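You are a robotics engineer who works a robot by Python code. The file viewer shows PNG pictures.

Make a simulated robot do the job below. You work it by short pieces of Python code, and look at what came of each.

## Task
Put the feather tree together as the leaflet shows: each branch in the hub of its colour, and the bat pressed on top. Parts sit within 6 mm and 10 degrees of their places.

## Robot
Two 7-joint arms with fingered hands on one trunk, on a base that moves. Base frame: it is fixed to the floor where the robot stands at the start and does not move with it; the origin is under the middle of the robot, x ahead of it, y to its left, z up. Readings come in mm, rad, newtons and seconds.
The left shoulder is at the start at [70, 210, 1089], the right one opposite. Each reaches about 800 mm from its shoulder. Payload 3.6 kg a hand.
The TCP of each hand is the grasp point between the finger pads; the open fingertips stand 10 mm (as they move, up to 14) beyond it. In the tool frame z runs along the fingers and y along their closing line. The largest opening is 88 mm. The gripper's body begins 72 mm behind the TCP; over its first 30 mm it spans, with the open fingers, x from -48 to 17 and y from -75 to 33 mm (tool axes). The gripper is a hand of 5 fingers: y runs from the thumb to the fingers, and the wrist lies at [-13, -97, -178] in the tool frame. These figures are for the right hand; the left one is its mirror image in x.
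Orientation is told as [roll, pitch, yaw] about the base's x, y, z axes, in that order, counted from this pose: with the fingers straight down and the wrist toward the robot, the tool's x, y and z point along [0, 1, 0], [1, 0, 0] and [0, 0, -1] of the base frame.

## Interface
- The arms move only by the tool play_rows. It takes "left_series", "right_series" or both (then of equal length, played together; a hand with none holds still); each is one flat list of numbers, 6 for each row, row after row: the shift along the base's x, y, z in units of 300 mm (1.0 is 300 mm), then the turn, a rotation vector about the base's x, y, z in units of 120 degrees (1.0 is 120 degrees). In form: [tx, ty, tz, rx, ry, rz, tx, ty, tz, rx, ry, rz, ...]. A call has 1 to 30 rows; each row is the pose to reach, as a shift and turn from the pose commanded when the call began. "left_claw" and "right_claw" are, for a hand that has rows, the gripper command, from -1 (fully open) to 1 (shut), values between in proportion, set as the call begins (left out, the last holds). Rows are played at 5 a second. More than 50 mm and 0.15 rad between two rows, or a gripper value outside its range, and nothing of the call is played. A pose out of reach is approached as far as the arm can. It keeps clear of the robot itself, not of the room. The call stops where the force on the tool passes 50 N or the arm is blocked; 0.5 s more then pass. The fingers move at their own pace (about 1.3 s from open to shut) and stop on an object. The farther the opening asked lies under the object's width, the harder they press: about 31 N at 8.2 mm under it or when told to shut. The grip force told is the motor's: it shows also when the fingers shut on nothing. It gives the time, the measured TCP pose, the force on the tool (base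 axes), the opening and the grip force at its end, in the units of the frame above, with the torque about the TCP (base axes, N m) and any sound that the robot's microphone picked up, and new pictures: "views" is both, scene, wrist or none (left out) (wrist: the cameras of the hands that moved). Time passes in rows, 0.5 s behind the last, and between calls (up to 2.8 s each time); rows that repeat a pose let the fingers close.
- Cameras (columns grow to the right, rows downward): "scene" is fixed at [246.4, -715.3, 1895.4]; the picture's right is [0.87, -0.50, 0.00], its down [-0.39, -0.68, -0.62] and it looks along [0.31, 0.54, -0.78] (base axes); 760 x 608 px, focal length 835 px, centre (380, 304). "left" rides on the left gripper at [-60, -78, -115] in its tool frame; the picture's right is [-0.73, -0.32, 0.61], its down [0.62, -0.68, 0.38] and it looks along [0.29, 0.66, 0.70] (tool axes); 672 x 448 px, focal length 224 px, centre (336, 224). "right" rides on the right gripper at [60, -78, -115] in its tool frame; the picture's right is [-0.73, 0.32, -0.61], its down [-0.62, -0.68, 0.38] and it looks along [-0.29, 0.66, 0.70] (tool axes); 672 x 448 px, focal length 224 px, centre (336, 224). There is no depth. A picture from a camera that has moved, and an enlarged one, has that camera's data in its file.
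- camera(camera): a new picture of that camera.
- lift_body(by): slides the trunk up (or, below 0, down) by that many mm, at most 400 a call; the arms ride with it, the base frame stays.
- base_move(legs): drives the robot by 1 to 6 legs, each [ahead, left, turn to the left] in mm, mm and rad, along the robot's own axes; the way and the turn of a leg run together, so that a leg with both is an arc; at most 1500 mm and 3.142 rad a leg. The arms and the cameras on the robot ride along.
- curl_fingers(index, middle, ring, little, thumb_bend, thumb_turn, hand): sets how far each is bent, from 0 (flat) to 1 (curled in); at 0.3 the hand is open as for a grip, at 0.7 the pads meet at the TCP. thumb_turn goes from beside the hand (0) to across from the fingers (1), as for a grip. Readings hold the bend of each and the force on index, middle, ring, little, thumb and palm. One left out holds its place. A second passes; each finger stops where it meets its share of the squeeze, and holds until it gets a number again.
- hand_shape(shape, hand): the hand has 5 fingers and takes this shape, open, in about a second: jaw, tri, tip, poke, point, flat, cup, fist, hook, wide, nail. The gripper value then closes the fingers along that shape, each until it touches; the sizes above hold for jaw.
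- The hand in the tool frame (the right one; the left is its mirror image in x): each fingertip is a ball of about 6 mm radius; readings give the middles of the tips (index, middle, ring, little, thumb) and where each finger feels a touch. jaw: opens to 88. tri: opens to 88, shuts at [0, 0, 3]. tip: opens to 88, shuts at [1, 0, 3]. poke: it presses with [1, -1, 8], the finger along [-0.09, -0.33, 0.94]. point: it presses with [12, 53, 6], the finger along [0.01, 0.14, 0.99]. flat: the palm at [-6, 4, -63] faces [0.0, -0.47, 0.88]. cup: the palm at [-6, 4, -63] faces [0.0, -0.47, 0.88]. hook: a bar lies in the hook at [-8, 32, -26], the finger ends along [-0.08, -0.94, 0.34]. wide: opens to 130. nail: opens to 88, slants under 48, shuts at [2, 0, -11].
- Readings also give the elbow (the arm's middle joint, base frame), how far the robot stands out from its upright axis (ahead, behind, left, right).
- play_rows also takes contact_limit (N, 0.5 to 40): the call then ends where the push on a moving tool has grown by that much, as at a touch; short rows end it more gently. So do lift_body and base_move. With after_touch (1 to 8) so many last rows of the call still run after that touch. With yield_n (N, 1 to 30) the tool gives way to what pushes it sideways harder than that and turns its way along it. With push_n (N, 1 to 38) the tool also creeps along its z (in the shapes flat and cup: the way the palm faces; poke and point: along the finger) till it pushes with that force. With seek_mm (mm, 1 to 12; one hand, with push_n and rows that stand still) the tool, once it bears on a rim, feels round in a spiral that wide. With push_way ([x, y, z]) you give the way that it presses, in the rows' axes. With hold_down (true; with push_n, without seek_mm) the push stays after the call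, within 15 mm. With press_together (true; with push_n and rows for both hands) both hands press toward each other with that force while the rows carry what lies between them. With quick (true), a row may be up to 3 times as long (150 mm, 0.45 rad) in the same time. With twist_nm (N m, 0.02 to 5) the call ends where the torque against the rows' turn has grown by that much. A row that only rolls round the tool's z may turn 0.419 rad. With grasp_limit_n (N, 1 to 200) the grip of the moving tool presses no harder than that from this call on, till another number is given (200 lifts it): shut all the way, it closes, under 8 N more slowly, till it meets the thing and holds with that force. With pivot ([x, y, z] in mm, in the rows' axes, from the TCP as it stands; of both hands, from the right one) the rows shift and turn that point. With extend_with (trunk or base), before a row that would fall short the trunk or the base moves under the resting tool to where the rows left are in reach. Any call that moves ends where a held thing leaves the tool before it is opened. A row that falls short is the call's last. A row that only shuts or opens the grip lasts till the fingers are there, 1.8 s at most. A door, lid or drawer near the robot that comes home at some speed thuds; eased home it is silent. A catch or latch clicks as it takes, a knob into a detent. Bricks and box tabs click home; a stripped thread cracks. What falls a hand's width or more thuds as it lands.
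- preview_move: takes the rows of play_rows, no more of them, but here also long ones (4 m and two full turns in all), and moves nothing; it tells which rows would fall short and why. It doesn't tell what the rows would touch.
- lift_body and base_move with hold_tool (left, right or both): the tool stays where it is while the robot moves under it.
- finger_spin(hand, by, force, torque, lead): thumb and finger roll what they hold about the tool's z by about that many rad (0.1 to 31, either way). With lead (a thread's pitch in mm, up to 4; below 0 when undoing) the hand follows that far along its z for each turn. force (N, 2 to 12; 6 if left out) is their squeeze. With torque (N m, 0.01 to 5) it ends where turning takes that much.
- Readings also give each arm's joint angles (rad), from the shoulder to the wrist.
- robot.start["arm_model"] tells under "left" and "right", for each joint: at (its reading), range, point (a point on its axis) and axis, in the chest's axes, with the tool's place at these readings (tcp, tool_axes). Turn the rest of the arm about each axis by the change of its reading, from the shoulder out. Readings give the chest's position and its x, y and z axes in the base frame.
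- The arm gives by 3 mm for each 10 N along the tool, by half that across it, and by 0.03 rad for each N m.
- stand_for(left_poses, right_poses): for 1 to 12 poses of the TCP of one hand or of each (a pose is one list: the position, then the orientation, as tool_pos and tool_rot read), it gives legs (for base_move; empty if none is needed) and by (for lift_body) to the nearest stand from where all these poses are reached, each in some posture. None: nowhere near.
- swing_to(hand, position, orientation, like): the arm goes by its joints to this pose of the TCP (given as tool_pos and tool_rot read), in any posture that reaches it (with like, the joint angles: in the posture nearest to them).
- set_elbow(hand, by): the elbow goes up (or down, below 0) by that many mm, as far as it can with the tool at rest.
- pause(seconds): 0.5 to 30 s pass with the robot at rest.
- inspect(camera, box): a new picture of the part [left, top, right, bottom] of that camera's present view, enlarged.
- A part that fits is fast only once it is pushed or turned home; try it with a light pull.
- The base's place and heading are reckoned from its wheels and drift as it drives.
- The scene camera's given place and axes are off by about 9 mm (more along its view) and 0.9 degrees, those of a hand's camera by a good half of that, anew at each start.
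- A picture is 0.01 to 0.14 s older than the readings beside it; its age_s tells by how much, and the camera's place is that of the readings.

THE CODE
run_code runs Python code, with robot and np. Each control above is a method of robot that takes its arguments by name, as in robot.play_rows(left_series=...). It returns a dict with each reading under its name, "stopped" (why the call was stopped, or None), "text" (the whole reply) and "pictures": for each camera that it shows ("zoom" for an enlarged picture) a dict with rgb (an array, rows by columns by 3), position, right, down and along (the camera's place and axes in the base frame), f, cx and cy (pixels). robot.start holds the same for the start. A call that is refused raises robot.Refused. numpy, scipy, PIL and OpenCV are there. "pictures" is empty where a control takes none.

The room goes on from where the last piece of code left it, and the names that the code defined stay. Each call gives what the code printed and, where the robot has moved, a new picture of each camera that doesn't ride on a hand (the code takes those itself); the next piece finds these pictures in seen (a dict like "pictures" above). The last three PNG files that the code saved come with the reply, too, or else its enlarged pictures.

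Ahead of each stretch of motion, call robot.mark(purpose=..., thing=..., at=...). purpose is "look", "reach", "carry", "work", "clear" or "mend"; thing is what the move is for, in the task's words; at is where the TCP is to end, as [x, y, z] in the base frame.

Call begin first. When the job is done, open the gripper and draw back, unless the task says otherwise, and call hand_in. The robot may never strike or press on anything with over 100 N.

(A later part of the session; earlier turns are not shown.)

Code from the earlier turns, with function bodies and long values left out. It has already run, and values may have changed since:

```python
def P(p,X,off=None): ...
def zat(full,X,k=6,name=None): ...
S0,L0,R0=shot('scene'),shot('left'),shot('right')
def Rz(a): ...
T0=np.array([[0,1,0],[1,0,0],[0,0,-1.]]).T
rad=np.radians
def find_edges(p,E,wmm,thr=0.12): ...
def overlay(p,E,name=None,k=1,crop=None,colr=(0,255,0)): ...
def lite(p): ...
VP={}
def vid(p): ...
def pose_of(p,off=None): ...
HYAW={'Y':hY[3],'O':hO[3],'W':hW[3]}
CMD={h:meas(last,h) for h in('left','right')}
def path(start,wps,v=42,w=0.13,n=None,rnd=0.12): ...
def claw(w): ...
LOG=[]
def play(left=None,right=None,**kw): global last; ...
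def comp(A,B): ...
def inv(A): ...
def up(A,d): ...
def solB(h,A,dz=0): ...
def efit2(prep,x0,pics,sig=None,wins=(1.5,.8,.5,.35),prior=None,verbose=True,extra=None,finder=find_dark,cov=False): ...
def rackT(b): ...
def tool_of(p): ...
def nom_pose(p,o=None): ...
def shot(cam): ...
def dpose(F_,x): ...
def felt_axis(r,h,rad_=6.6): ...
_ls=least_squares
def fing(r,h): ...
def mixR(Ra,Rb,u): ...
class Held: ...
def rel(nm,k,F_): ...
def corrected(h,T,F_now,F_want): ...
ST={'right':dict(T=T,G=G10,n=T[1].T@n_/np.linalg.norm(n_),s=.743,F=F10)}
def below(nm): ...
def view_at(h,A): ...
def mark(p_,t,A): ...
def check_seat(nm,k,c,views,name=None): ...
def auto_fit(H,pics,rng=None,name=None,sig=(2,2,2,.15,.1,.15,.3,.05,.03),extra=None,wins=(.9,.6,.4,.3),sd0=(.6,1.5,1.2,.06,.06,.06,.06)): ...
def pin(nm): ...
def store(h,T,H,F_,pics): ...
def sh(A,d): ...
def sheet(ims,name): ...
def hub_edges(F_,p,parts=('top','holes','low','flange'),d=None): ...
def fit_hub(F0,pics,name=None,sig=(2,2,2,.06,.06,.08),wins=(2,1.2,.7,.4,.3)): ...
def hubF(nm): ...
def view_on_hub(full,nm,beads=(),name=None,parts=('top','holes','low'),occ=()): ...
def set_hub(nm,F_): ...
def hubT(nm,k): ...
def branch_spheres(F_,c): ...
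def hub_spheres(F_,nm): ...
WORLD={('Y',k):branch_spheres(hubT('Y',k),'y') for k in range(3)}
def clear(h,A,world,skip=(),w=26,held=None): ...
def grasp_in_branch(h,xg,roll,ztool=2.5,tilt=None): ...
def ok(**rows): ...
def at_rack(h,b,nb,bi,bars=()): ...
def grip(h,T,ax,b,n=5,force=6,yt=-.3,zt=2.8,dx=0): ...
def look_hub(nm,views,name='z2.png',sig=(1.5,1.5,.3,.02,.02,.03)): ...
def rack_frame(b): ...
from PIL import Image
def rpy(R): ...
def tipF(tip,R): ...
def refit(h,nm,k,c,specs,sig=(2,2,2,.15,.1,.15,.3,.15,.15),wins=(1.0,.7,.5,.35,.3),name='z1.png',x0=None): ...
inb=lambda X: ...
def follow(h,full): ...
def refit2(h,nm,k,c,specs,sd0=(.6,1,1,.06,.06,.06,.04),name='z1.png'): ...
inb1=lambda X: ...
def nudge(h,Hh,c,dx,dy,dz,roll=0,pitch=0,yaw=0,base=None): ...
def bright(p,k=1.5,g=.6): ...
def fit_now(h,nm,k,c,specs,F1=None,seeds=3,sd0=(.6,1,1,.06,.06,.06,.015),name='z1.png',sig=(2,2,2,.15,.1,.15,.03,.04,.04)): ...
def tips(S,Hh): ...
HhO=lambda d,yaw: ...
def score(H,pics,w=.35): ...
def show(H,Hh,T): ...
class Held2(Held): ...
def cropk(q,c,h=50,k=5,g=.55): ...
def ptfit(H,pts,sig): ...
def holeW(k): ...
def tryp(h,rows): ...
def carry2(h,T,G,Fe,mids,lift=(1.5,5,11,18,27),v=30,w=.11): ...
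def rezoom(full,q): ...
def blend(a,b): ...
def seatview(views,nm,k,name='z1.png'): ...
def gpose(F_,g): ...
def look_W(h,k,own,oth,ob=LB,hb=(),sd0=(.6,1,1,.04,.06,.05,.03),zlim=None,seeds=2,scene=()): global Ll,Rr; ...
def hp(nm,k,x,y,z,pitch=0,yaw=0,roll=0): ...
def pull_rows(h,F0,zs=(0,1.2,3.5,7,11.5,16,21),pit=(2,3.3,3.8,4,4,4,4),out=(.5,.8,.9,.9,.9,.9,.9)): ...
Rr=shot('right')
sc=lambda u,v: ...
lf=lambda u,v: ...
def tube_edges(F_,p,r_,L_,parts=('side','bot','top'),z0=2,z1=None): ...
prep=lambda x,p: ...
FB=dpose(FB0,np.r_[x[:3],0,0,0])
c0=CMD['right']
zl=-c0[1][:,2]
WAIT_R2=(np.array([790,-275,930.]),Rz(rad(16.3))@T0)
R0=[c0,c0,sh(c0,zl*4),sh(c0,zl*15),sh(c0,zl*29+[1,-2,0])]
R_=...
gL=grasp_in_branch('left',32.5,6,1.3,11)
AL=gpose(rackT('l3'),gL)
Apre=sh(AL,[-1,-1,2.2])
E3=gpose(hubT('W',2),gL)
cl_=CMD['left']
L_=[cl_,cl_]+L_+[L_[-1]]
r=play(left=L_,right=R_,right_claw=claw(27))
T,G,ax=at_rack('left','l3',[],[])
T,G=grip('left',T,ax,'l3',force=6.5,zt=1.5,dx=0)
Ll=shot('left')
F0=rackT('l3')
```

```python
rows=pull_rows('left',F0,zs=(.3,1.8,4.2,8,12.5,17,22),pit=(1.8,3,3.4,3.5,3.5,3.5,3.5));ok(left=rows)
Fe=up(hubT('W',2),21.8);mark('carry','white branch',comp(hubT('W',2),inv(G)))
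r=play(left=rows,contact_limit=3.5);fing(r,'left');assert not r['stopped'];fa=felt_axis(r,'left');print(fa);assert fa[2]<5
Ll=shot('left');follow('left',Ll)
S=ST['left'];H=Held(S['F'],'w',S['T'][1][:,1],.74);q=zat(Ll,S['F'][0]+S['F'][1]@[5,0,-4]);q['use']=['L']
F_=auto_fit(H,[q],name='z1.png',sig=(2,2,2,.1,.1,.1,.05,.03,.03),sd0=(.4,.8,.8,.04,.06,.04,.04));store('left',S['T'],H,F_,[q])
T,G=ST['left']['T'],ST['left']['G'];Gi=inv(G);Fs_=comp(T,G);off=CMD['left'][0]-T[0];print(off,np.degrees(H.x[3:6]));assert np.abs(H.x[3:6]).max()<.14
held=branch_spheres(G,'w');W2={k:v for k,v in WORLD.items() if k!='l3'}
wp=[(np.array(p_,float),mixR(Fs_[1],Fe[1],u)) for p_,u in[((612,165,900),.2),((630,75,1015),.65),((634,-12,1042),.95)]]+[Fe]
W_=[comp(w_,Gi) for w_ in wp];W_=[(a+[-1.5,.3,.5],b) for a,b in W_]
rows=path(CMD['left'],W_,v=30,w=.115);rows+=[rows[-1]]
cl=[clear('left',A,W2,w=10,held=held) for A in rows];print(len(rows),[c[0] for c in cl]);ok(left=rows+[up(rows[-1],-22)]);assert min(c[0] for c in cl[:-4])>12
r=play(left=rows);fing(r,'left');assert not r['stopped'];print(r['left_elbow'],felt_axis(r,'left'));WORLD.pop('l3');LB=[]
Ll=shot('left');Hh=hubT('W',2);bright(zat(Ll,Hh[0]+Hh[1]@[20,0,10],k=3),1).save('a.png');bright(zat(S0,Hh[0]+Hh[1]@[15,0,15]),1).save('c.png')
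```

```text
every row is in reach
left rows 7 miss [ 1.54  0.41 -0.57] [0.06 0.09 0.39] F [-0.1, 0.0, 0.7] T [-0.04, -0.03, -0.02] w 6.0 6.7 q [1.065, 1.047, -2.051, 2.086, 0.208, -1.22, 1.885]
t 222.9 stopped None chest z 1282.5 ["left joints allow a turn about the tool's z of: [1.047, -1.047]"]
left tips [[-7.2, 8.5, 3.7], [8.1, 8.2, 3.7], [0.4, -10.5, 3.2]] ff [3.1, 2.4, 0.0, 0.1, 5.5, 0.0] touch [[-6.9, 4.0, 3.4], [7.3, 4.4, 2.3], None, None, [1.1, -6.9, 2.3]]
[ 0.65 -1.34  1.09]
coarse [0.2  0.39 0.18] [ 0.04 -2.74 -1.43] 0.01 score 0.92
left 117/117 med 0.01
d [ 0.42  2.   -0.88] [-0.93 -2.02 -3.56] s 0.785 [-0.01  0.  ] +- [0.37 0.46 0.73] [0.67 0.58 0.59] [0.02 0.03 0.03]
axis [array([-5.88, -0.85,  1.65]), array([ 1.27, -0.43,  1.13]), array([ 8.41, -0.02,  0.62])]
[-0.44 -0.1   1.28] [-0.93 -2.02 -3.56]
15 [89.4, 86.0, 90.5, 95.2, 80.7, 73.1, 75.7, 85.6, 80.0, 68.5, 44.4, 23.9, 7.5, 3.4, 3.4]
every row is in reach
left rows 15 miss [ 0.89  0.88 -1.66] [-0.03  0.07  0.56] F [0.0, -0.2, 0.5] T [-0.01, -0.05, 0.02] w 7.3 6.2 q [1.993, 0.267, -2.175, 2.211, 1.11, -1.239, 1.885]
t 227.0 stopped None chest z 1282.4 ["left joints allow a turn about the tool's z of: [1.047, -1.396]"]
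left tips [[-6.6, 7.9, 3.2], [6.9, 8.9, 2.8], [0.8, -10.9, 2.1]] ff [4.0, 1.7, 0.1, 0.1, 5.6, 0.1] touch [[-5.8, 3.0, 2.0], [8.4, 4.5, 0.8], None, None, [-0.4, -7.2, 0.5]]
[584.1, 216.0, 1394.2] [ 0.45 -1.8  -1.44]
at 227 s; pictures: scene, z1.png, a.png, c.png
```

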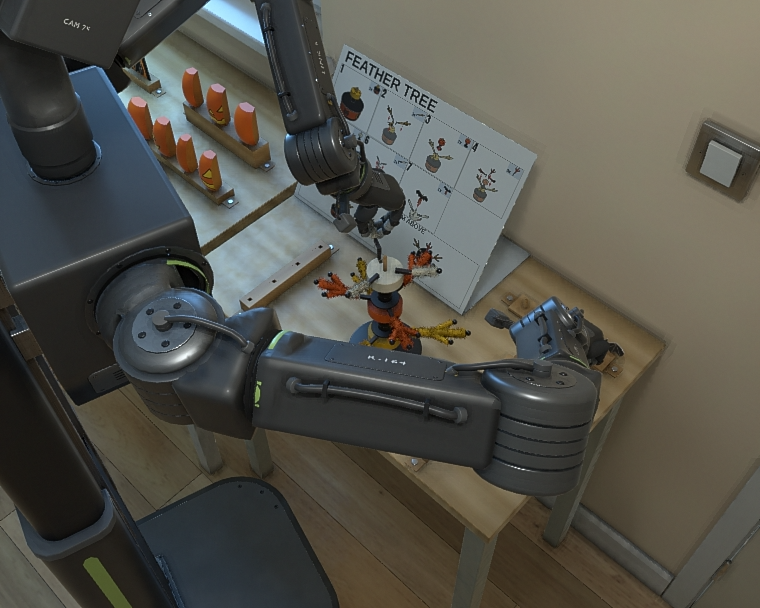

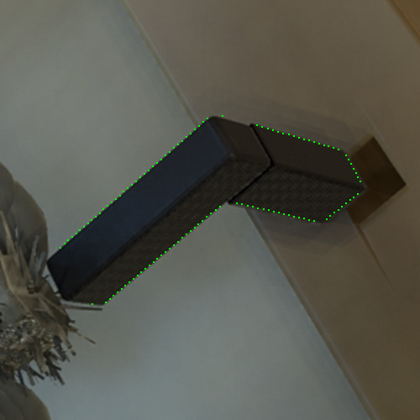

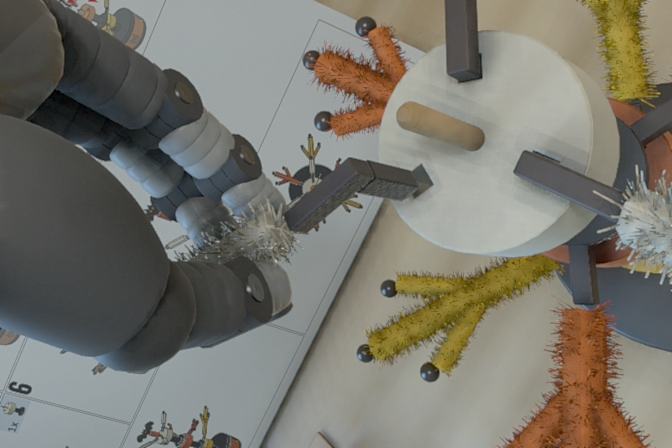

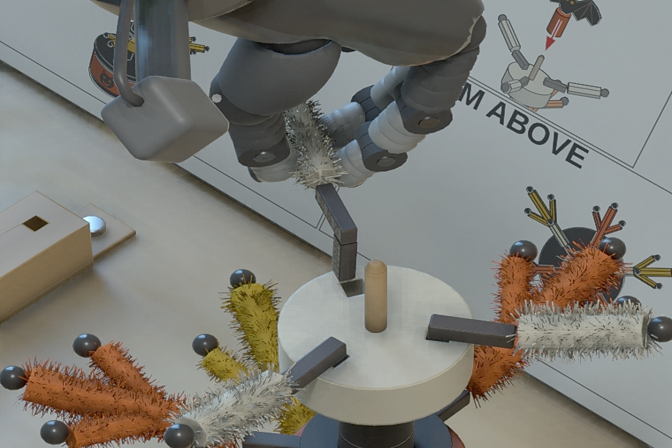

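```python
D=look_W('left',2,[['L']],[],sd0=(.8,1.2,1.5,.06,.08,.06,.05),seeds=2,scene=[['L']]);print(ST['left']['n'])
```

```text
view left [0.13 0.11 0.  ] [ 0. -0.  0.] inl 37 of 70 beads 0
left 128/184 med 0.07; scene 100/184 med 0.14
d [-0.1   0.06  0.04] [0.11 0.53 0.14] +- [0.04 0.03 0.07] [0.16 0.16 0.17]
W on Y [ -0.46  -0.1  139.84] [-0.06  0.39  0.55]
view left [ 0.07  0.11 -0.04] [ 0.01 -0.    0.  ] inl 129 of 184 beads 0
origin [ 1.45  0.72 20.32] tip [1.41 0.89 4.12] rot [0.59 0.14 0.36]
tool-cmd [ 0.77  1.22 -1.87]
coarse [-0.08  0.18  1.08] [ 0.38  4.96 -3.67] -0.0 score 0.83
left 103/119 med 0.04; scene 88/111 med 0.04
d [-1.62  2.78  5.21] [ 1.95  3.42 -3.  ] s 0.786 [0. 0.] +- [0.11 0.3  0.14] [0.66 0.53 0.62] [0.01 0.03 0.04]
origin [-0.17  3.43 25.57] tip [-1.17  4.17  9.41] rot [ 2.53  3.58 -2.63]
coarse [0.04 0.32 1.07] [ 0.59  4.83 -3.11] -0.0 score 0.81
left 103/119 med 0.04; scene 88/111 med 0.04
d [-1.62  2.78  5.21] [ 1.95  3.42 -3.  ] s 0.786 [0. 0.] +- [0.11 0.3  0.14] [0.66 0.53 0.62] [0.01 0.03 0.04]
origin [-0.17  3.43 25.57] tip [-1.17  4.17  9.41] rot [ 2.53  3.58 -2.63]
scores [np.float64(1.68), np.float64(1.68)]
left 103/119 med 0.04; scene 88/111 med 0.04
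d [-1.62  2.78  5.21] [ 1.95  3.42 -3.  ] s 0.786 [0. 0.] +- [0.11 0.3  0.14] [0.66 0.53 0.62] [0.01 0.03 0.04]
origin [-0.17  3.43 25.57] tip [-1.17  4.17  9.41] rot [ 2.53  3.58 -2.63]
axis [array([-6.36, -2.57, -1.98]), array([ 0.75, -1.68, -2.11]), array([ 7.87, -0.79, -2.25])]
phys [-1.17  4.17  9.41] drawn [-1.1   3.54  9.33] n in branch [ 0.15 -0.99 -0.08] s 0.786 AXP in tool [ 0.75 -1.68 -2.11]
[0.01 1.   0.  ]
at 227 s; pictures: z2.png, z1.png
```

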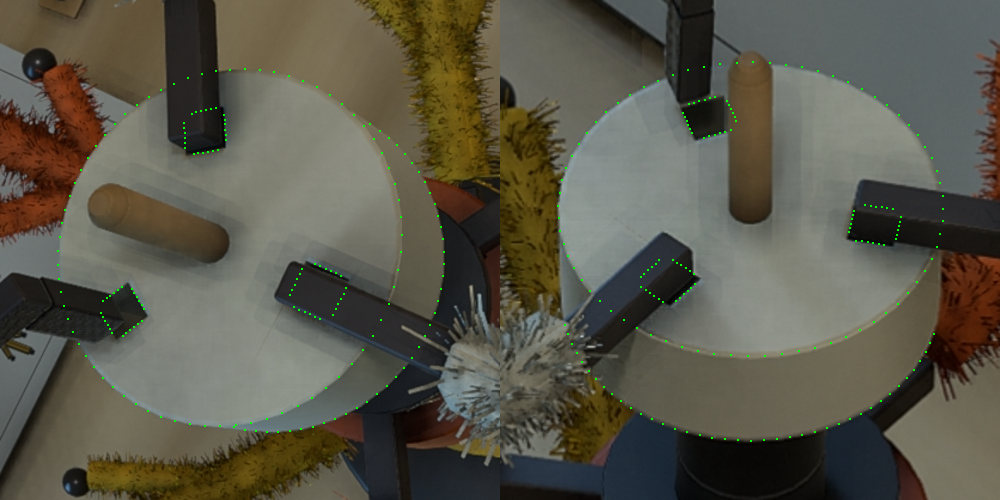

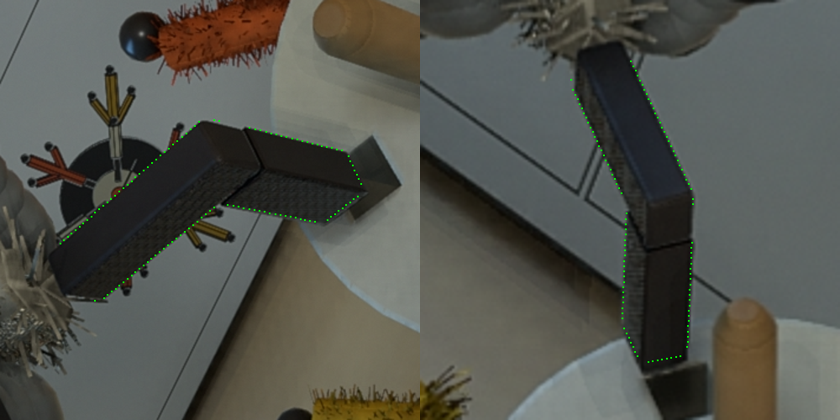

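```python
print(vid(S0),vid(S0) in VP,np.array(nom_pose(S0)[0])-pose_of(S0)[0])
def anchor_scene(nm,parts=('top','holes')):
    """shift the scene view sideways so that it matches this hub's top"""
    Fh_=hubF(nm);ph=zat(S0,Fh_[0],k=6);t0,R0_=pose_of(S0);ph['eye0']=t0;E=hub_edges(Fh_,ph,parts);q=lite(ph);x=np.zeros(2);mk=lambda x:(t0+R0_[:,:2]@x,R0_)
    for w_ in(1.2,.7,.4,.3):
        ph['pose']=mk(x);i,f,n,sc=find_edges(ph,E,w_)
        s=_ls(lambda x:((P({**q,'pose':mk(x)},E[i,0])-f)*n).sum(1)/sc/.08,x,loss='cauchy');x=s.x
    print('scene shift',x,'inl',int((np.abs(s.fun)<1.5).sum()),len(E));return mk(x)
SP0=VP.get(vid(S0))
def two_view(h,k,zlim=None,sd0=(.6,1,1.2,.05,.06,.05,.03)):
    full=Ll if h=='left' else Rr;F0_=hubF('W')
    q=zat(full,F0_[0]+[0,0,-8],k=4.);q['use']=('top','holes','low');set_hub('W',fit_hub(F0_,[q],None,sig=(.7,.7,.15,.006,.006,.02),wins=(1.2,.7,.4,.3)))
    view_on_hub(full,'W',parts=('top','holes'));keep=VP.get(vid(S0));VP[vid(S0)]=anchor_scene('W');follow(h,full);kw={} if zlim is None else dict(z=(zlim,9))
    D=fit_now(h,'W',k,'w',[(full,['L'],kw),(S0,['L'],dict(kw,occ=[pin('W')]))],seeds=1,sd0=sd0,sig=(3,3,3,.15,.15,.15,.08,.04,.04));tips(ST[h],hubT('W',k))
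    if keep is None:VP.pop(vid(S0))
    else:VP[vid(S0)]=keep
    return D
D=two_view('left',2)
```

```text
('scene', np.float64(246.4), np.float64(-715.3), np.float64(1895.4), np.float64(0.3102), np.float64(0.5393), np.float64(-0.7829)) True [-0.  0. -0.]
left 130/184 med 0.06
d [ 0.   -0.01  0.04] [ 0.02 -0.04  0.  ] +- [0.05 0.03 0.11] [0.18 0.17 0.19]
view left [0.05 0.11 0.06] [0. 0. 0.] inl 91 of 144 beads 0
scene shift [ 0.14 -0.21] inl 56 144
coarse [ 0.63 -0.02 -1.02] [-1.3   0.35  0.58] -0.01 score 0.86
left 104/121 med 0.03; scene 98/108 med 0.03
d [ 0.47 -0.17 -0.64] [ 0.69  0.99 -0.85] s 0.79 [-0.02  0.  ] +- [0.12 0.3  0.13] [0.62 0.53 0.63] [0.01 0.03 0.04]
origin [ 0.21  3.31 24.94] tip [-1.05  4.25  8.82] rot [ 3.19  4.55 -3.48]
scores [np.float64(1.79)]
left 104/121 med 0.03; scene 98/108 med 0.03
d [ 0.47 -0.17 -0.64] [ 0.69  0.99 -0.85] s 0.79 [-0.02  0.  ] +- [0.12 0.3  0.13] [0.62 0.53 0.63] [0.01 0.03 0.04]
origin [ 0.21  3.31 24.94] tip [-1.05  4.25  8.82] rot [ 3.19  4.55 -3.48]
axis [array([-6.11, -1.77, -0.86]), array([ 0.99, -0.75, -0.89]), array([ 8.09,  0.28, -0.92])]
phys [-1.05  4.25  8.82] drawn [-0.94  3.32  8.7 ] n in branch [ 0.18 -0.98 -0.06] s 0.79 AXP in tool [ 0.99 -0.75 -0.89]
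at 227 s; pictures: z1.png
```

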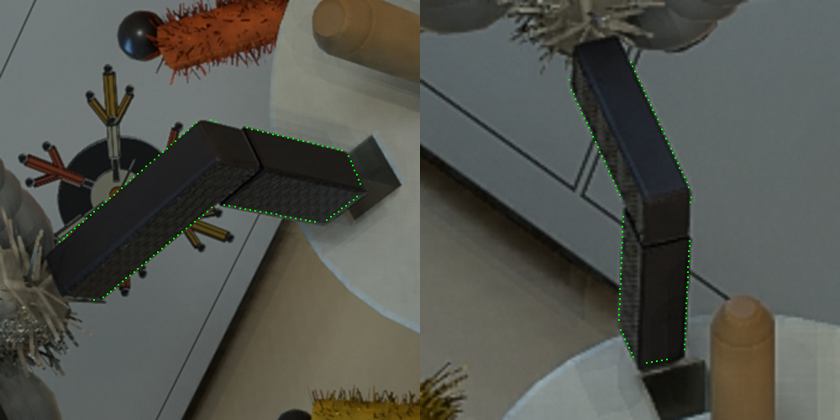

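```python
S=ST['left']
W_=[corrected('left',S['T'],S['F'],hp('W',2,*s)) for s in((0,1.6,6,1,-.7,.8),(.3,.8,2.8,-.3,0,.3))]
rows=path(CMD['left'],W_,v=3.5,w=.04);rows+=[rows[-1]];print(len(rows));ok(left=rows+[up(rows[-1],-10),up(rows[-1],-20)])
r=play(left=rows,contact_limit=4);fing(r,'left');assert not r['stopped']
Ll=shot('left');view_on_hub(Ll,'W');follow('left',Ll);rel('W',2,ST['left']['F']);print('tool-cmd',ST['left']['T'][0]-CMD['left'][0])
D=two_view('left',2)
```

```text
6
every row is in reach
left rows 6 miss [ 0.67  1.61 -0.03] [-0.14  0.17  0.19] F [-0.6, -0.5, 0.1] T [-0.02, -0.04, -0.01] w 7.3 6.8 q [2.014, 0.164, -2.204, 2.197, 1.126, -1.312, 1.986]
t 228.4 stopped None chest z 1282.2 ["left joints allow a turn about the tool's z of: [1.047, -1.047]"]
left tips [[-6.6, 7.9, 3.2], [6.9, 8.9, 2.8], [0.8, -10.9, 2.1]] ff [4.0, 1.6, 0.1, 0.0, 5.5, 0.0] touch [[-5.9, 4.2, 2.2], [8.4, 5.2, 1.1], None, None, [0.4, -6.8, 0.9]]
view left [ 0.5   0.43 -0.61] [-0.    0.01  0.01] inl 125 of 184 beads 0
origin [ 0.37  0.73 20.35] tip [0.41 0.83 4.15] rot [ 0.33 -0.13 -0.35]
tool-cmd [ 0.93  1.34 -0.53]
left 136/184 med 0.06
d [ 0.02  0.   -0.01] [-0.01  0.12 -0.2 ] +- [0.06 0.03 0.1 ] [0.18 0.16 0.18]
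view left [ 0.44  0.41 -0.54] [ 0.01  0.01 -0.  ] inl 94 of 144 beads 0
scene shift [ 0.14 -0.18] inl 57 144
coarse [ 0.05  0.03 -0.04] [-1.    0.14  0.56] 0.0 score 0.86
left 110/118 med 0.03; scene 91/97 med 0.04
d [ 0.21  0.02 -0.02] [ 0.52  1.11 -0.51] s 0.782 [-0.01 -0.  ] +- [0.13 0.31 0.14] [0.61 0.51 0.64] [0.01 0.03 0.03]
origin [ 0.59  0.8  20.41] tip [0.3  1.08 4.22] rot [ 0.96  1.04 -0.66]
scores [np.float64(1.87)]
left 110/118 med 0.03; scene 91/97 med 0.04
d [ 0.21  0.02 -0.02] [ 0.52  1.11 -0.51] s 0.782 [-0.01 -0.  ] +- [0.13 0.31 0.14] [0.61 0.51 0.64] [0.01 0.03 0.03]
origin [ 0.59  0.8  20.41] tip [0.3  1.08 4.22] rot [ 0.96  1.04 -0.66]
axis [array([-5.93, -1.41, -0.31]), array([ 1.15, -0.3 , -0.2 ]), array([ 8.24,  0.81, -0.1 ])]
phys [0.3  1.08 4.22] drawn [ 0.51 -0.04  4.14] n in branch [ 0.2  -0.98 -0.05] s 0.782 AXP in tool [ 1.15 -0.3  -0.2 ]
at 228 s; pictures: scene, z1.png
```

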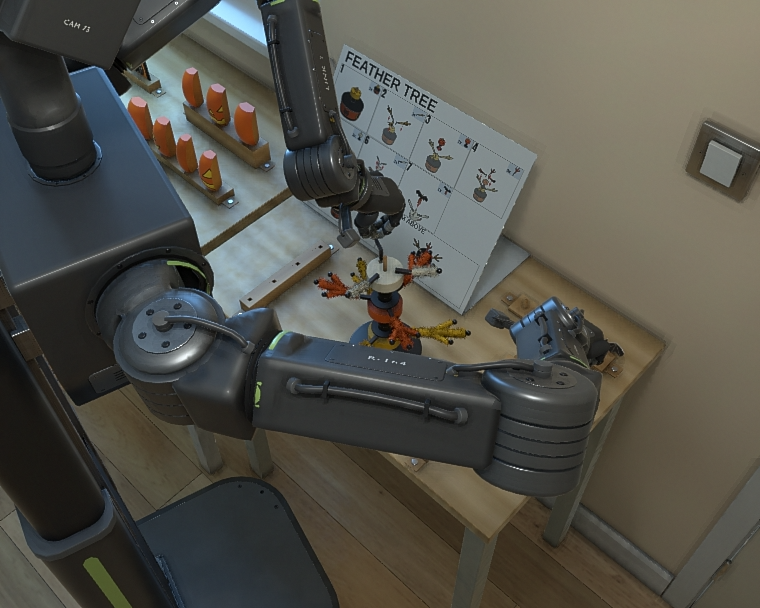

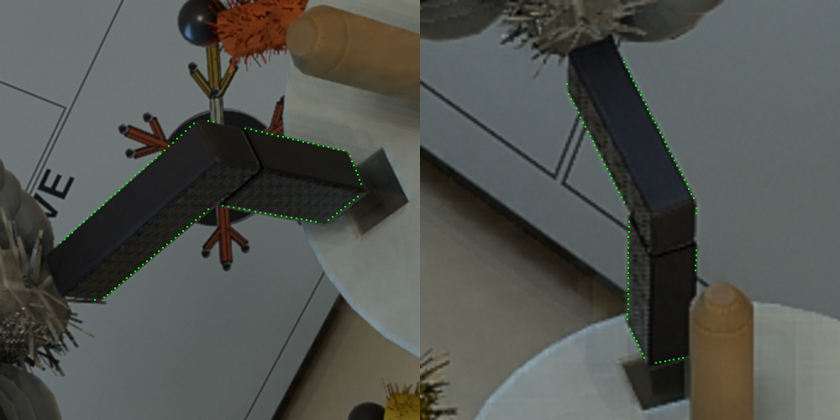

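```python
S=ST['left']
seq=[(.3,1,3,.5,-.3,.6),(.2,.9,1.3,0,0,.3),(.2,.8,-.2,-.2,0,.2),(.3,.7,-1.5,-.3,0,.2),(.4,.5,-2.9,-.3,0,.2),(.3,.5,-4.2,-.3,0,.2)]
rows=[corrected('left',S['T'],S['F'],hp('W',2,*s)) for s in seq]
r=play(left=rows,contact_limit=3.5);fing(r,'left')
Ll=shot('left');look_hub('W',[(Ll,()),(S0,None)],sig=(2.5,2.5,.3,.04,.04,.04));follow('left',Ll);rel('W',2,ST['left']['F']);print('tool-cmd',ST['left']['T'][0]-CMD['left'][0])
D=two_view('left',2,zlim=-10,sd0=(.8,1.2,1.5,.05,.08,.05,.03))
```

```text
left rows 6 miss [ 1.84  1.52 -0.56] [-0.2   0.11  0.61] F [0.2, 0.6, -0.3] T [-0.01, -0.04, 0.03] w 7.3 6.1 q [1.993, 0.129, -2.217, 2.178, 1.115, -1.342, 2.018]
t 230.1 stopped None chest z 1282.2 ["left joints allow a turn about the tool's z of: [1.047, -1.047]"]
left tips [[-6.7, 6.5, 2.8], [6.9, 8.9, 2.8], [0.8, -10.9, 2.1]] ff [3.8, 1.7, 0.0, 0.0, 5.5, 0.1] touch [[-5.4, 3.4, 1.8], [7.6, 5.4, 1.2], None, None, [0.0, -7.5, 0.5]]
view left [-0.52  0.24  0.15] [0.01 0.01 0.01] inl 43 of 73 beads 0
left 116/184 med 0.07; scene 111/184 med 0.14
d [-0.27 -0.2   0.29] [-0.07 -0.13 -0.37] +- [0.05 0.04 0.09] [0.17 0.15 0.16]
W on Y [ -0.71  -0.31 140.17] [-0.12  0.33 -0.02]
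origin [ 0.19  0.22 11.35] tip [ 0.29  0.25 -4.85] rot [ 0.1  -0.34  0.81]
tool-cmd [ 1.22  1.55 -0.78]
left 120/184 med 0.06
d [ 0.07 -0.01  0.13] [ 0.03  0.06 -0.  ] +- [0.06 0.03 0.1 ] [0.17 0.15 0.19]
view left [-0.5   0.3  -0.04] [ 0.01  0.   -0.01] inl 83 of 144 beads 0
scene shift [-0.17 -0.17] inl 61 144
coarse [ 0.37  0.22 -0.01] [-0.52  2.06 -0.45] -0.01 score 0.94
left 84/90 med 0.02; scene 67/69 med 0.05
d [-0.57  0.5   0.8 ] [ 1.83  1.9  -1.1 ] s 0.779 [ 0.01 -0.01] +- [0.17 0.34 0.19] [0.87 0.95 0.83] [0.02 0.03 0.04]
origin [-0.31  0.57 11.86] tip [-0.75  1.13 -4.33] rot [ 1.97  1.57 -0.29]
scores [np.float64(1.9)]
left 84/90 med 0.02; scene 67/69 med 0.05
d [-0.57  0.5   0.8 ] [ 1.83  1.9  -1.1 ] s 0.779 [ 0.01 -0.01] +- [0.17 0.34 0.19] [0.87 0.95 0.83] [0.02 0.03 0.04]
origin [-0.31  0.57 11.86] tip [-0.75  1.13 -4.33] rot [ 1.97  1.57 -0.29]
axis [array([-6.3 , -1.24, -0.36]), array([ 0.75,  0.07, -0.04]), array([7.79, 1.39, 0.29])]
phys [-0.75  1.13 -4.33] drawn [-0.47 -0.22 -4.41] n in branch [ 0.21 -0.98 -0.02] s 0.779 AXP in tool [ 0.75  0.07 -0.04]
at 230 s; pictures: scene, z2.png, z1.png
```

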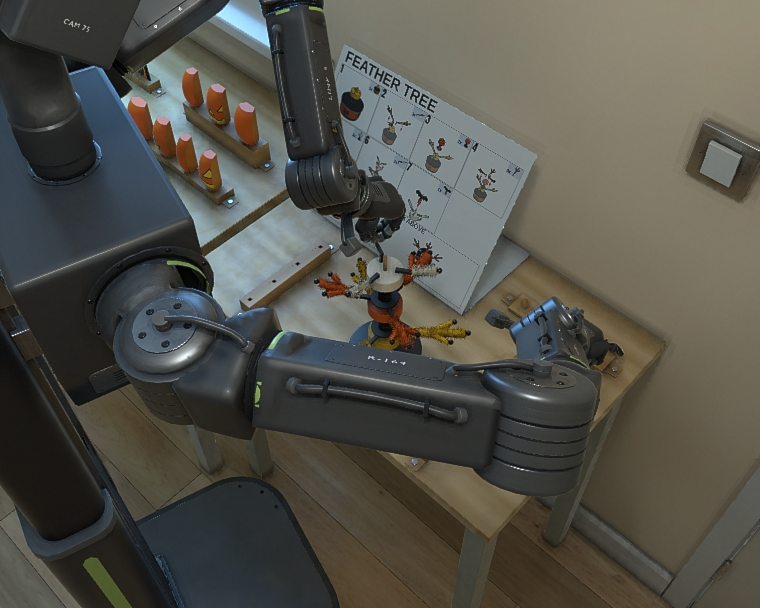

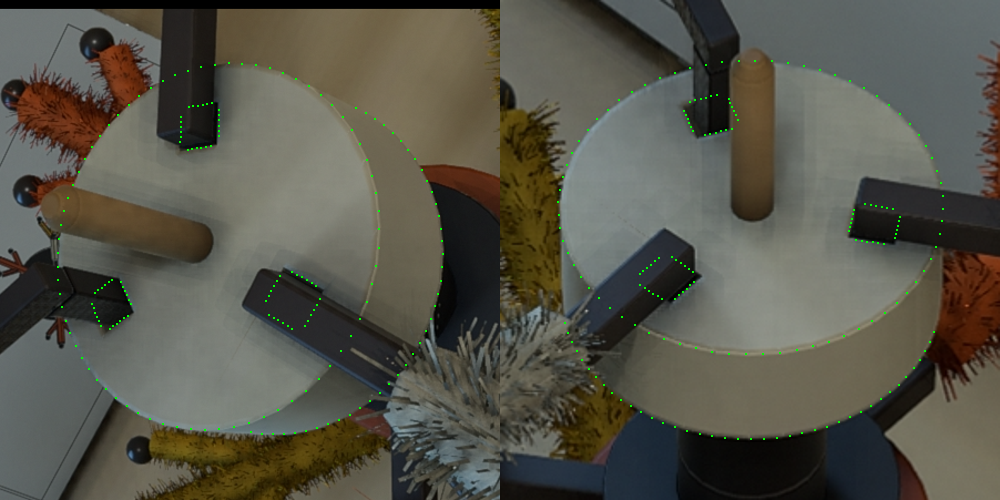

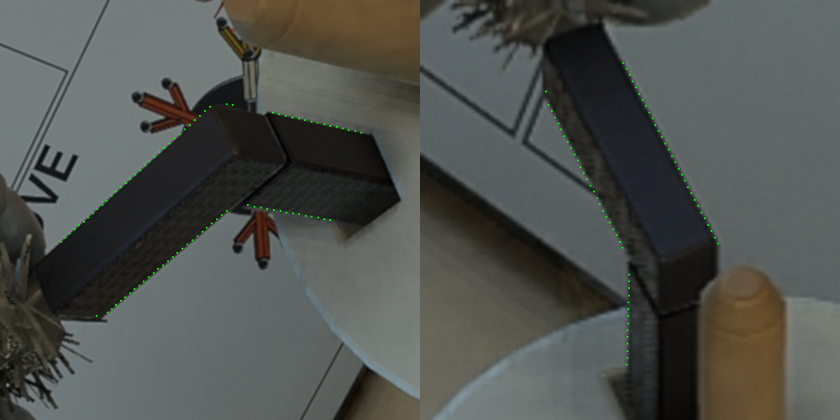

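```python
Hh=hubT('W',2);ctip=Hh[0]-(ST['left']['T'][0]-CMD['left'][0])
steps=[(0,0,-1.5,-.2,-.5),(0,0,-4.4,-.4,-1),(0,0,-7.7,-.5,-1.3),(0,0,-10.6,-.5,-1.5),(0,0,-12.6,-.5,-1.5)]
rows=[nudge('left',Hh,ctip,*s) for s in steps];ok(left=rows)
r=play(left=rows,contact_limit=4);fing(r,'left')
Ll=shot('left');look_hub('W',[(Ll,()),(S0,None)],sig=(2.5,2.5,.3,.04,.04,.04));view_on_hub(Ll,'W');follow('left',Ll);rel('W',2,ST['left']['F'])
seatview([Ll,S0],'W',2)
```

```text
every row is in reach
left rows 5 miss [0.75 1.28 0.52] [-0.33  0.06  0.55] F [-0.6, 0.1, 1.0] T [-0.02, 0.04, 0.04] w 7.3 6.2 q [2.021, 0.045, -2.285, 2.164, 1.117, -1.295, 2.086]
t 231.6 stopped None chest z 1282.7 ["left joints allow a turn about the tool's z of: [1.047, -0.873]"]
left tips [[-6.7, 6.5, 2.8], [6.9, 8.9, 2.8], [0.8, -10.9, 2.1]] ff [3.9, 1.7, 0.1, 0.1, 5.4, 0.0] touch [[-5.4, 3.4, 1.3], [9.1, 5.3, 0.4], None, None, [0.5, -6.6, 0.7]]
view left [-0.01 -0.61 -0.26] [-0.02  0.   -0.01] inl 53 of 75 beads 0
left 117/184 med 0.08; scene 110/184 med 0.14
d [ 0.97  1.06 -0.29] [-0.4   0.26  0.1 ] +- [0.05 0.04 0.08] [0.15 0.16 0.18]
W on Y [  0.33   0.74 139.99] [-0.49  0.65  0.08]
view left [ 0.03 -0.65 -0.24] [-0.02  0.02 -0.  ] inl 118 of 184 beads 0
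origin [-0.41  1.04 -0.33] tip [ -0.61   1.44 -16.53] rot [ 1.41  0.7  -0.43]
at 232 s; pictures: scene, z2.png, z1.png
```

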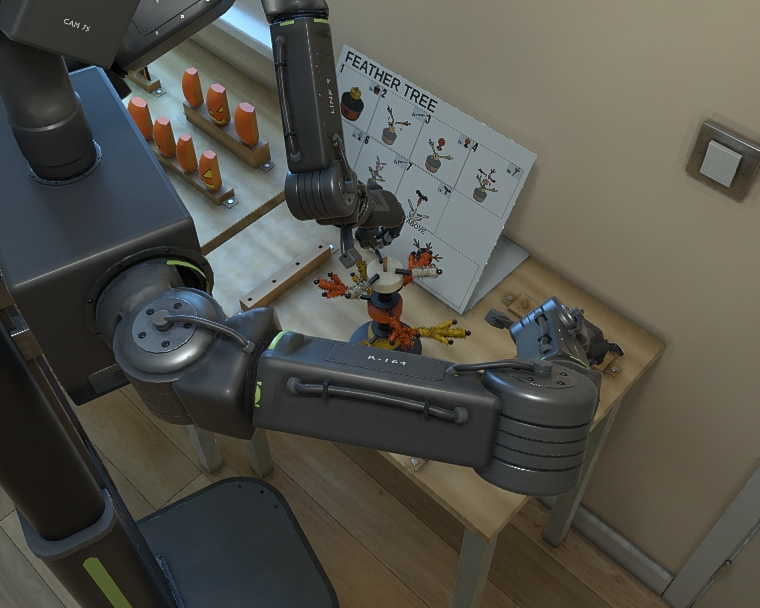

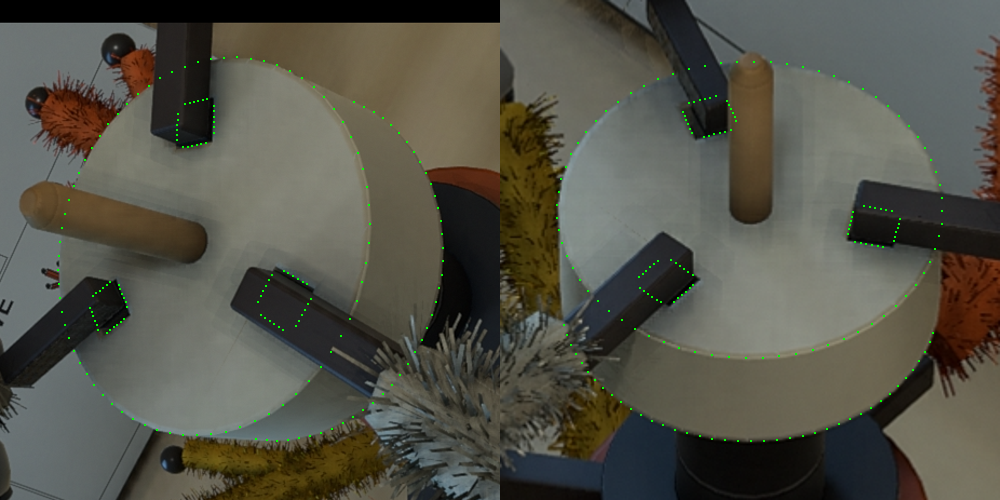

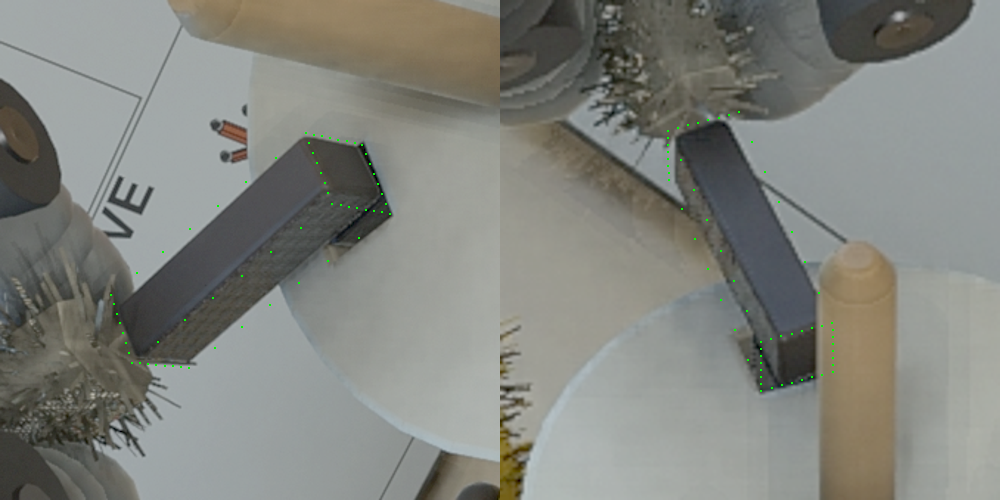

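```python
FWn=(np.array([630.4,-57.9,hubF('Y')[0][2]+139.9]),Rz(HYAW['Y']+rad(.4)));WORLD['W',2]=branch_spheres(hubT('W',2),'w')
WAIT_L3=(np.array([600,195,1045.]),Rz(rad(-62))@T0);v=view_at('left',WAIT_L3);print(v['pose'][0],P(v,[FWn[0]+[0,0,z] for z in(-140,0,30,60,90)]))
c0=CMD['left'];zl=-c0[1][:,2];L0=[c0,c0,sh(c0,zl*4),sh(c0,zl*15),sh(c0,zl*29+[0,2,0])]
L_=L0+path(L0[-1],[(np.array([630,55,1058.]),mixR(c0[1],WAIT_L3[1],.25)),WAIT_L3],v=34,w=.12)
ZG=19;GB=(np.array([-1.,-.5,ZG]),T0.T@np.eye(3));AB=(FB[0]+FB[1]@[.5,1,ZG],FB[1]@T0);DROP=120
ABh=up(AB,DROP+2);print(AB[0],solB('right',ABh)[:2],solB('right',AB,-DROP)[:2])
R_=path(CMD['right'],[(np.array([880,-238,925.]),AB[1]),ABh],v=22,w=.1,n=len(L_)-4);R_=[CMD['right']]*3+R_+[R_[-1]]
print(len(L_),len(R_),[clear('left',A,WORLD,w=27)[0] for A in L_]);ok(left=L_,right=R_)
Ab=(FWn[0]+[0,0,30+5+ZG],Rz(rad(18.9))@T0)
for dz in(0,30,60):print(dz,solB('right',Ab,dz)[:2],solB('right',up(Ab,-30),dz)[:2])
```

```text
[ 502.4   239.29 1160.84] [[387.28 156.86]
 [342.86  97.56]
 [329.47  79.68]
 [314.    59.03]
 [295.94  34.92]]
[ 940.32 -215.34  786.02] (np.float64(0.6716393590361683), array([ 1.32,  0.32, -1.86,  0.71,  1.57, -0.51,  0.2 ])) (np.float64(0.6626027080472777), array([ 1.33,  0.31, -1.9 ,  0.7 ,  1.6 , -0.5 ,  0.2 ]))
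16 16 [3.9, 3.9, 3.9, 8.0, 17.7, 15.6, 11.7, 26.8, 42.0, 56.1, 71.6, 88.6, 106.1, 124.5, 139.0, 143.9]
every row is in reach
0 (np.float64(0.18729135168660171), array([ 2.26,  0.15, -2.38,  2.33,  0.83, -0.83,  2.17])) (np.float64(0.2113795961431082), array([ 2.09,  0.21, -2.34,  2.3 ,  0.75, -0.95,  2.12]))
30 (np.float64(0.2113795961431082), array([ 2.09,  0.21, -2.34,  2.3 ,  0.75, -0.95,  2.12])) (np.float64(0.2465489724126173), array([ 1.91,  0.26, -2.3 ,  2.27,  0.66, -1.06,  2.06]))
60 (np.float64(0.2465489724126173), array([ 1.91,  0.26, -2.3 ,  2.27,  0.66, -1.06,  2.06])) (np.float64(0.2921977557718103), array([ 1.76,  0.29, -2.27,  2.22,  0.57, -1.12,  2.01]))
at 232 s; pictures: scene
```

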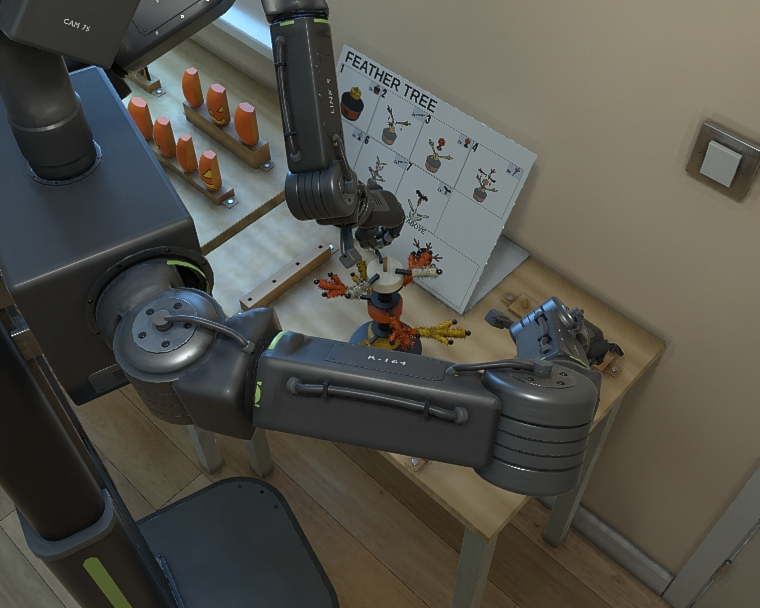

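```python
WAIT_L3=(np.array([600,195,1012.]),Rz(rad(-62))@T0)
L_=L0+path(L0[-1],[(np.array([632,50,1060.]),mixR(c0[1],WAIT_L3[1],.25)),WAIT_L3],v=34,w=.12,n=11)
print([clear('left',A,WORLD,w=27)[0] for A in L_]);assert len(L_)==len(R_);ok(left=L_,right=R_)
mark('reach','bat',AB)
r=robot.hand_shape(shape='jaw',hand='right');last=r;LOG.append(r);print(r['right_fingertips'],r['right_grip_width'])
r=play(left=L_,right=R_,left_claw=claw(27),right_claw=claw(42));print(r['right_fingertips'],r['left_elbow'],r['right_elbow']);assert not r['stopped']
Rr=shot('right');Ll=shot('left')
Image.fromarray(Rr['rgb']).resize((1344,896),Image.LANCZOS).save('a.png');bright(zat(Ll,hubF('W')[0]+[0,0,-10],k=3.5)).save('b.png')
```

```text
[3.9, 3.9, 3.9, 8.0, 17.7, 16.2, 13.3, 24.9, 36.6, 48.9, 63.9, 79.7, 97.7, 117.3, 132.7, 137.9]
every row is in reach
[[4.2, 48.9, 1.7], [-9.5, 49.1, 4.5], [-22.9, 42.0, 2.0], [-35.8, 41.3, -12.7], [0.2, -49.7, 2.2]] 83.1
left rows 16 miss [ 0.3  1.4 -0.4] [-0.06  0.23  0.58] F [0.4, 0.7, -0.3] T [0.02, -0.02, 0.02] w 27.1 0.1 q [2.201, 1.491, -2.562, 2.281, 1.637, -0.656, -0.436]
right rows 16 miss [ 0.48 -1.36 -0.52] [-0.02  0.06 -0.14] F [-0.4, -1.0, 0.0] T [0.0, 0.0, 0.0] w 41.9 0.1 q [1.372, 0.321, -1.977, 0.731, 1.655, -0.48, 0.223]
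t 238.2 stopped None chest z 1279.1 ["left joints allow a turn about the tool's z of: [3.142, -0.698]", "right joints allow a turn about the tool's z of: [0.0, 0.0]"]
[[5.9, 27.9, 4.4], [-8.7, 26.3, 2.7], [-22.9, 27.7, -0.3], [-35.6, 29.4, -10.0], [-0.6, -28.2, 3.3]] [351.8, 463.7, 1282.3] [596.8, -330.7, 1209.9]
at 238 s; pictures: scene, a.png, b.png
```

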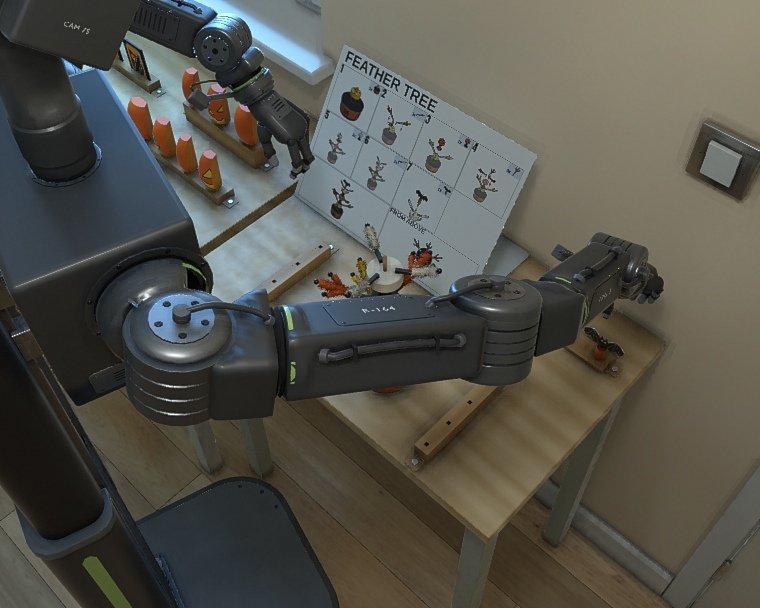

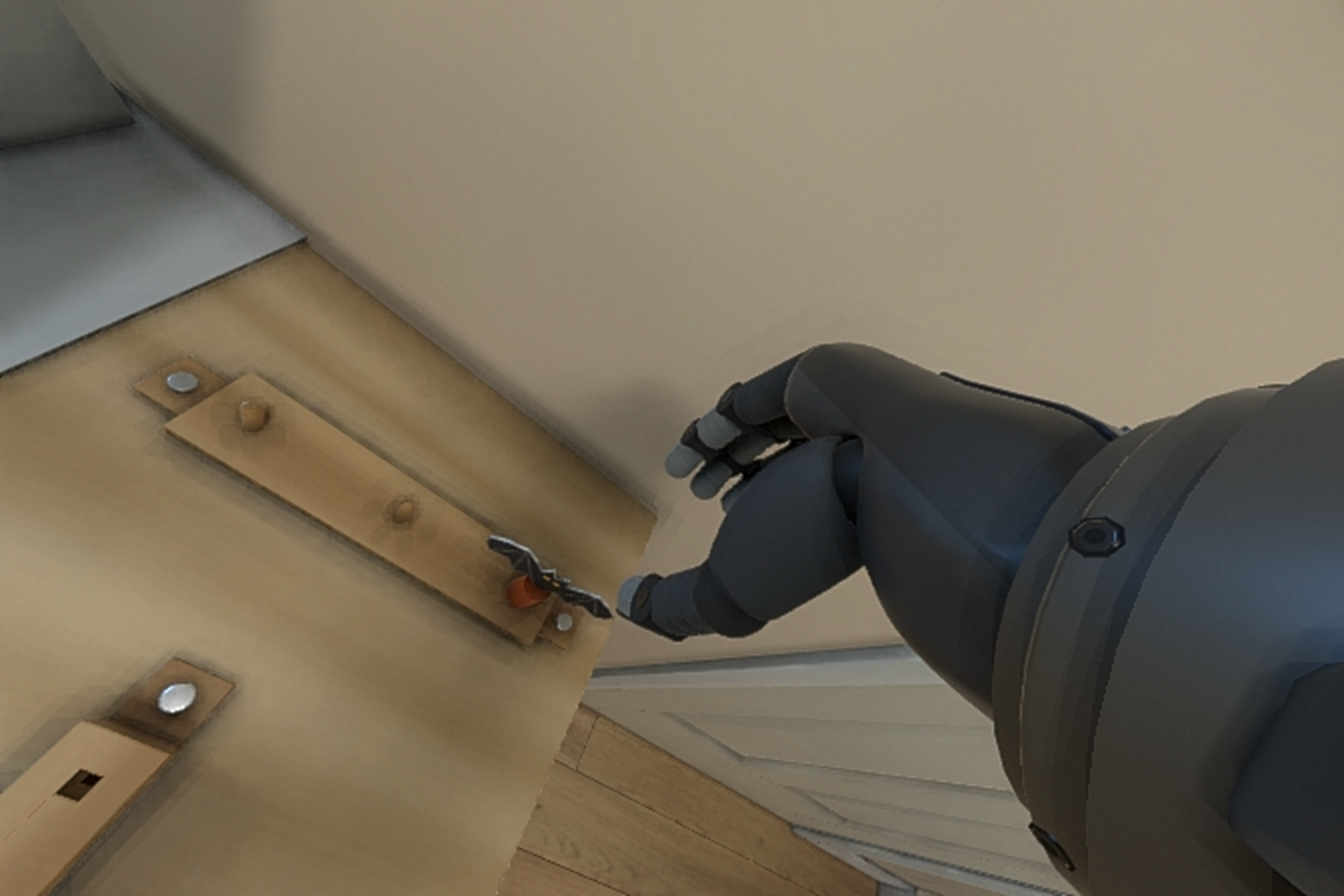

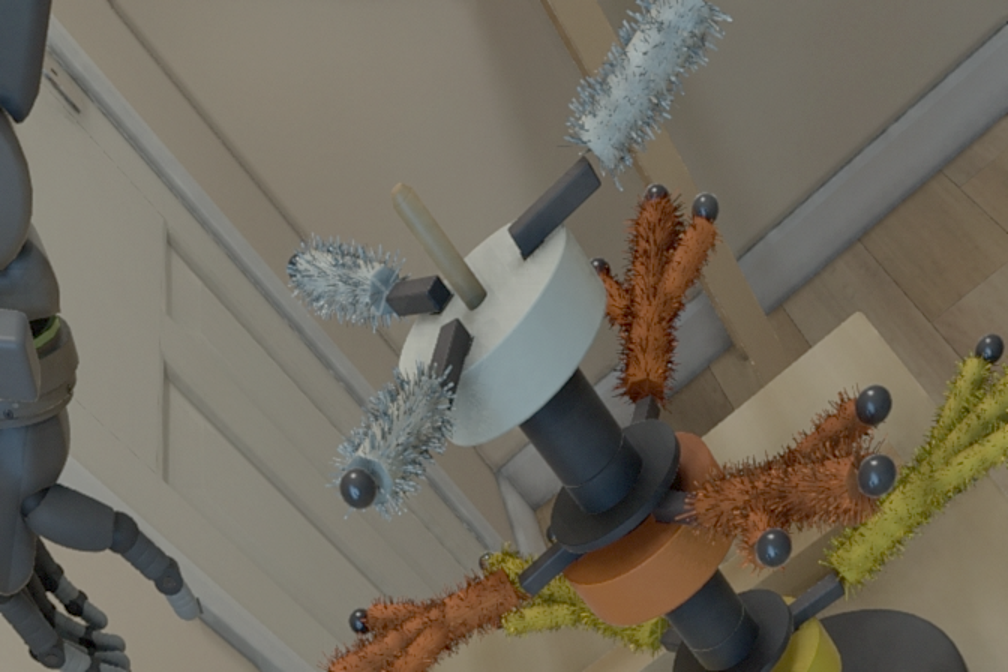

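```python
def fit_tube(F0,views,parts=None,name='z1.png',sig=(3,3,2,.01,.01),wins=(3,2,1.2,.7,.4),zr=(2,23),extra=None):
    pp=[]
    for i,f_ in enumerate(views):q=zat(f_,F0[0]+[0,0,12]);q['parts']=parts[i] if parts else('side','bot');pp.append(q)
    prep=lambda x,p:(lambda x:tube_edges(dpose(F0,np.r_[x,0]),p,8.0,26.,p['parts'],zr[0],zr[1]))
    x,sd_=efit2(prep,np.zeros(5),pp,sig=np.array(sig),wins=wins,finder=find_edges,cov=True,extra=extra);print('d',x[:3],np.degrees(x[3:]),'+-',sd_[:3],np.degrees(sd_[3:]))
    sheet([overlay(p,prep(x,p)(x),crop=2.2) for p in pp],name);return dpose(F0,np.r_[x,0])
Fq=fit_tube(FB,[Rr],sig=(3,3,.3,.005,.005),zr=(2,18));T=tool_of(Rr);g=comp(inv(T),Fq);print('tube bottom in tool',g[0],'tool-cmd',T[0]-CMD['right'][0],rpy(T[1]))
assert np.hypot(g[0][0]+1,g[0][1]+.5)<6
drop=float(round(g[0][2]-ZG-.5,1));print(drop);assert 112<drop<128
r=robot.lift_body(by=-drop);last=r;LOG.append(r);print(r['stopped'],r['chest position'],r['right_tool_pos'],r['right_force'],r['right_finger forces'],r['left_tool_pos'])
for h in('left','right'):CMD[h]=up(CMD[h],-drop)
Rr=shot('right');Ll=shot('left');bright(zat(Rr,FB[0]+[0,0,22],k=3)).save('a.png');bright(zat(Ll,FB[0]+[0,0,22],k=6)).save('b.png')
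```

```text
right 53/56 med 0.03
d [-0.9  -0.3   0.05] [-0.02 -0.01] +- [0.1  0.08 0.29] [0.25 0.26]
tube bottom in tool [ -0.08  -1.92 139.68] tool-cmd [ 1.05 -0.87 -1.27] [-0.04  0.1  16.2 ]
120.2
None [236.6, -49.4, 1163.5] [941.0, -216.0, 789.3] [0.7, 0.3, -0.1] [0.0, 0.0, 0.0, 0.0, 0.0, 0.1] [600.3, 195.9, 892.0]
at 240 s; pictures: scene, z1.png, a.png, b.png
```

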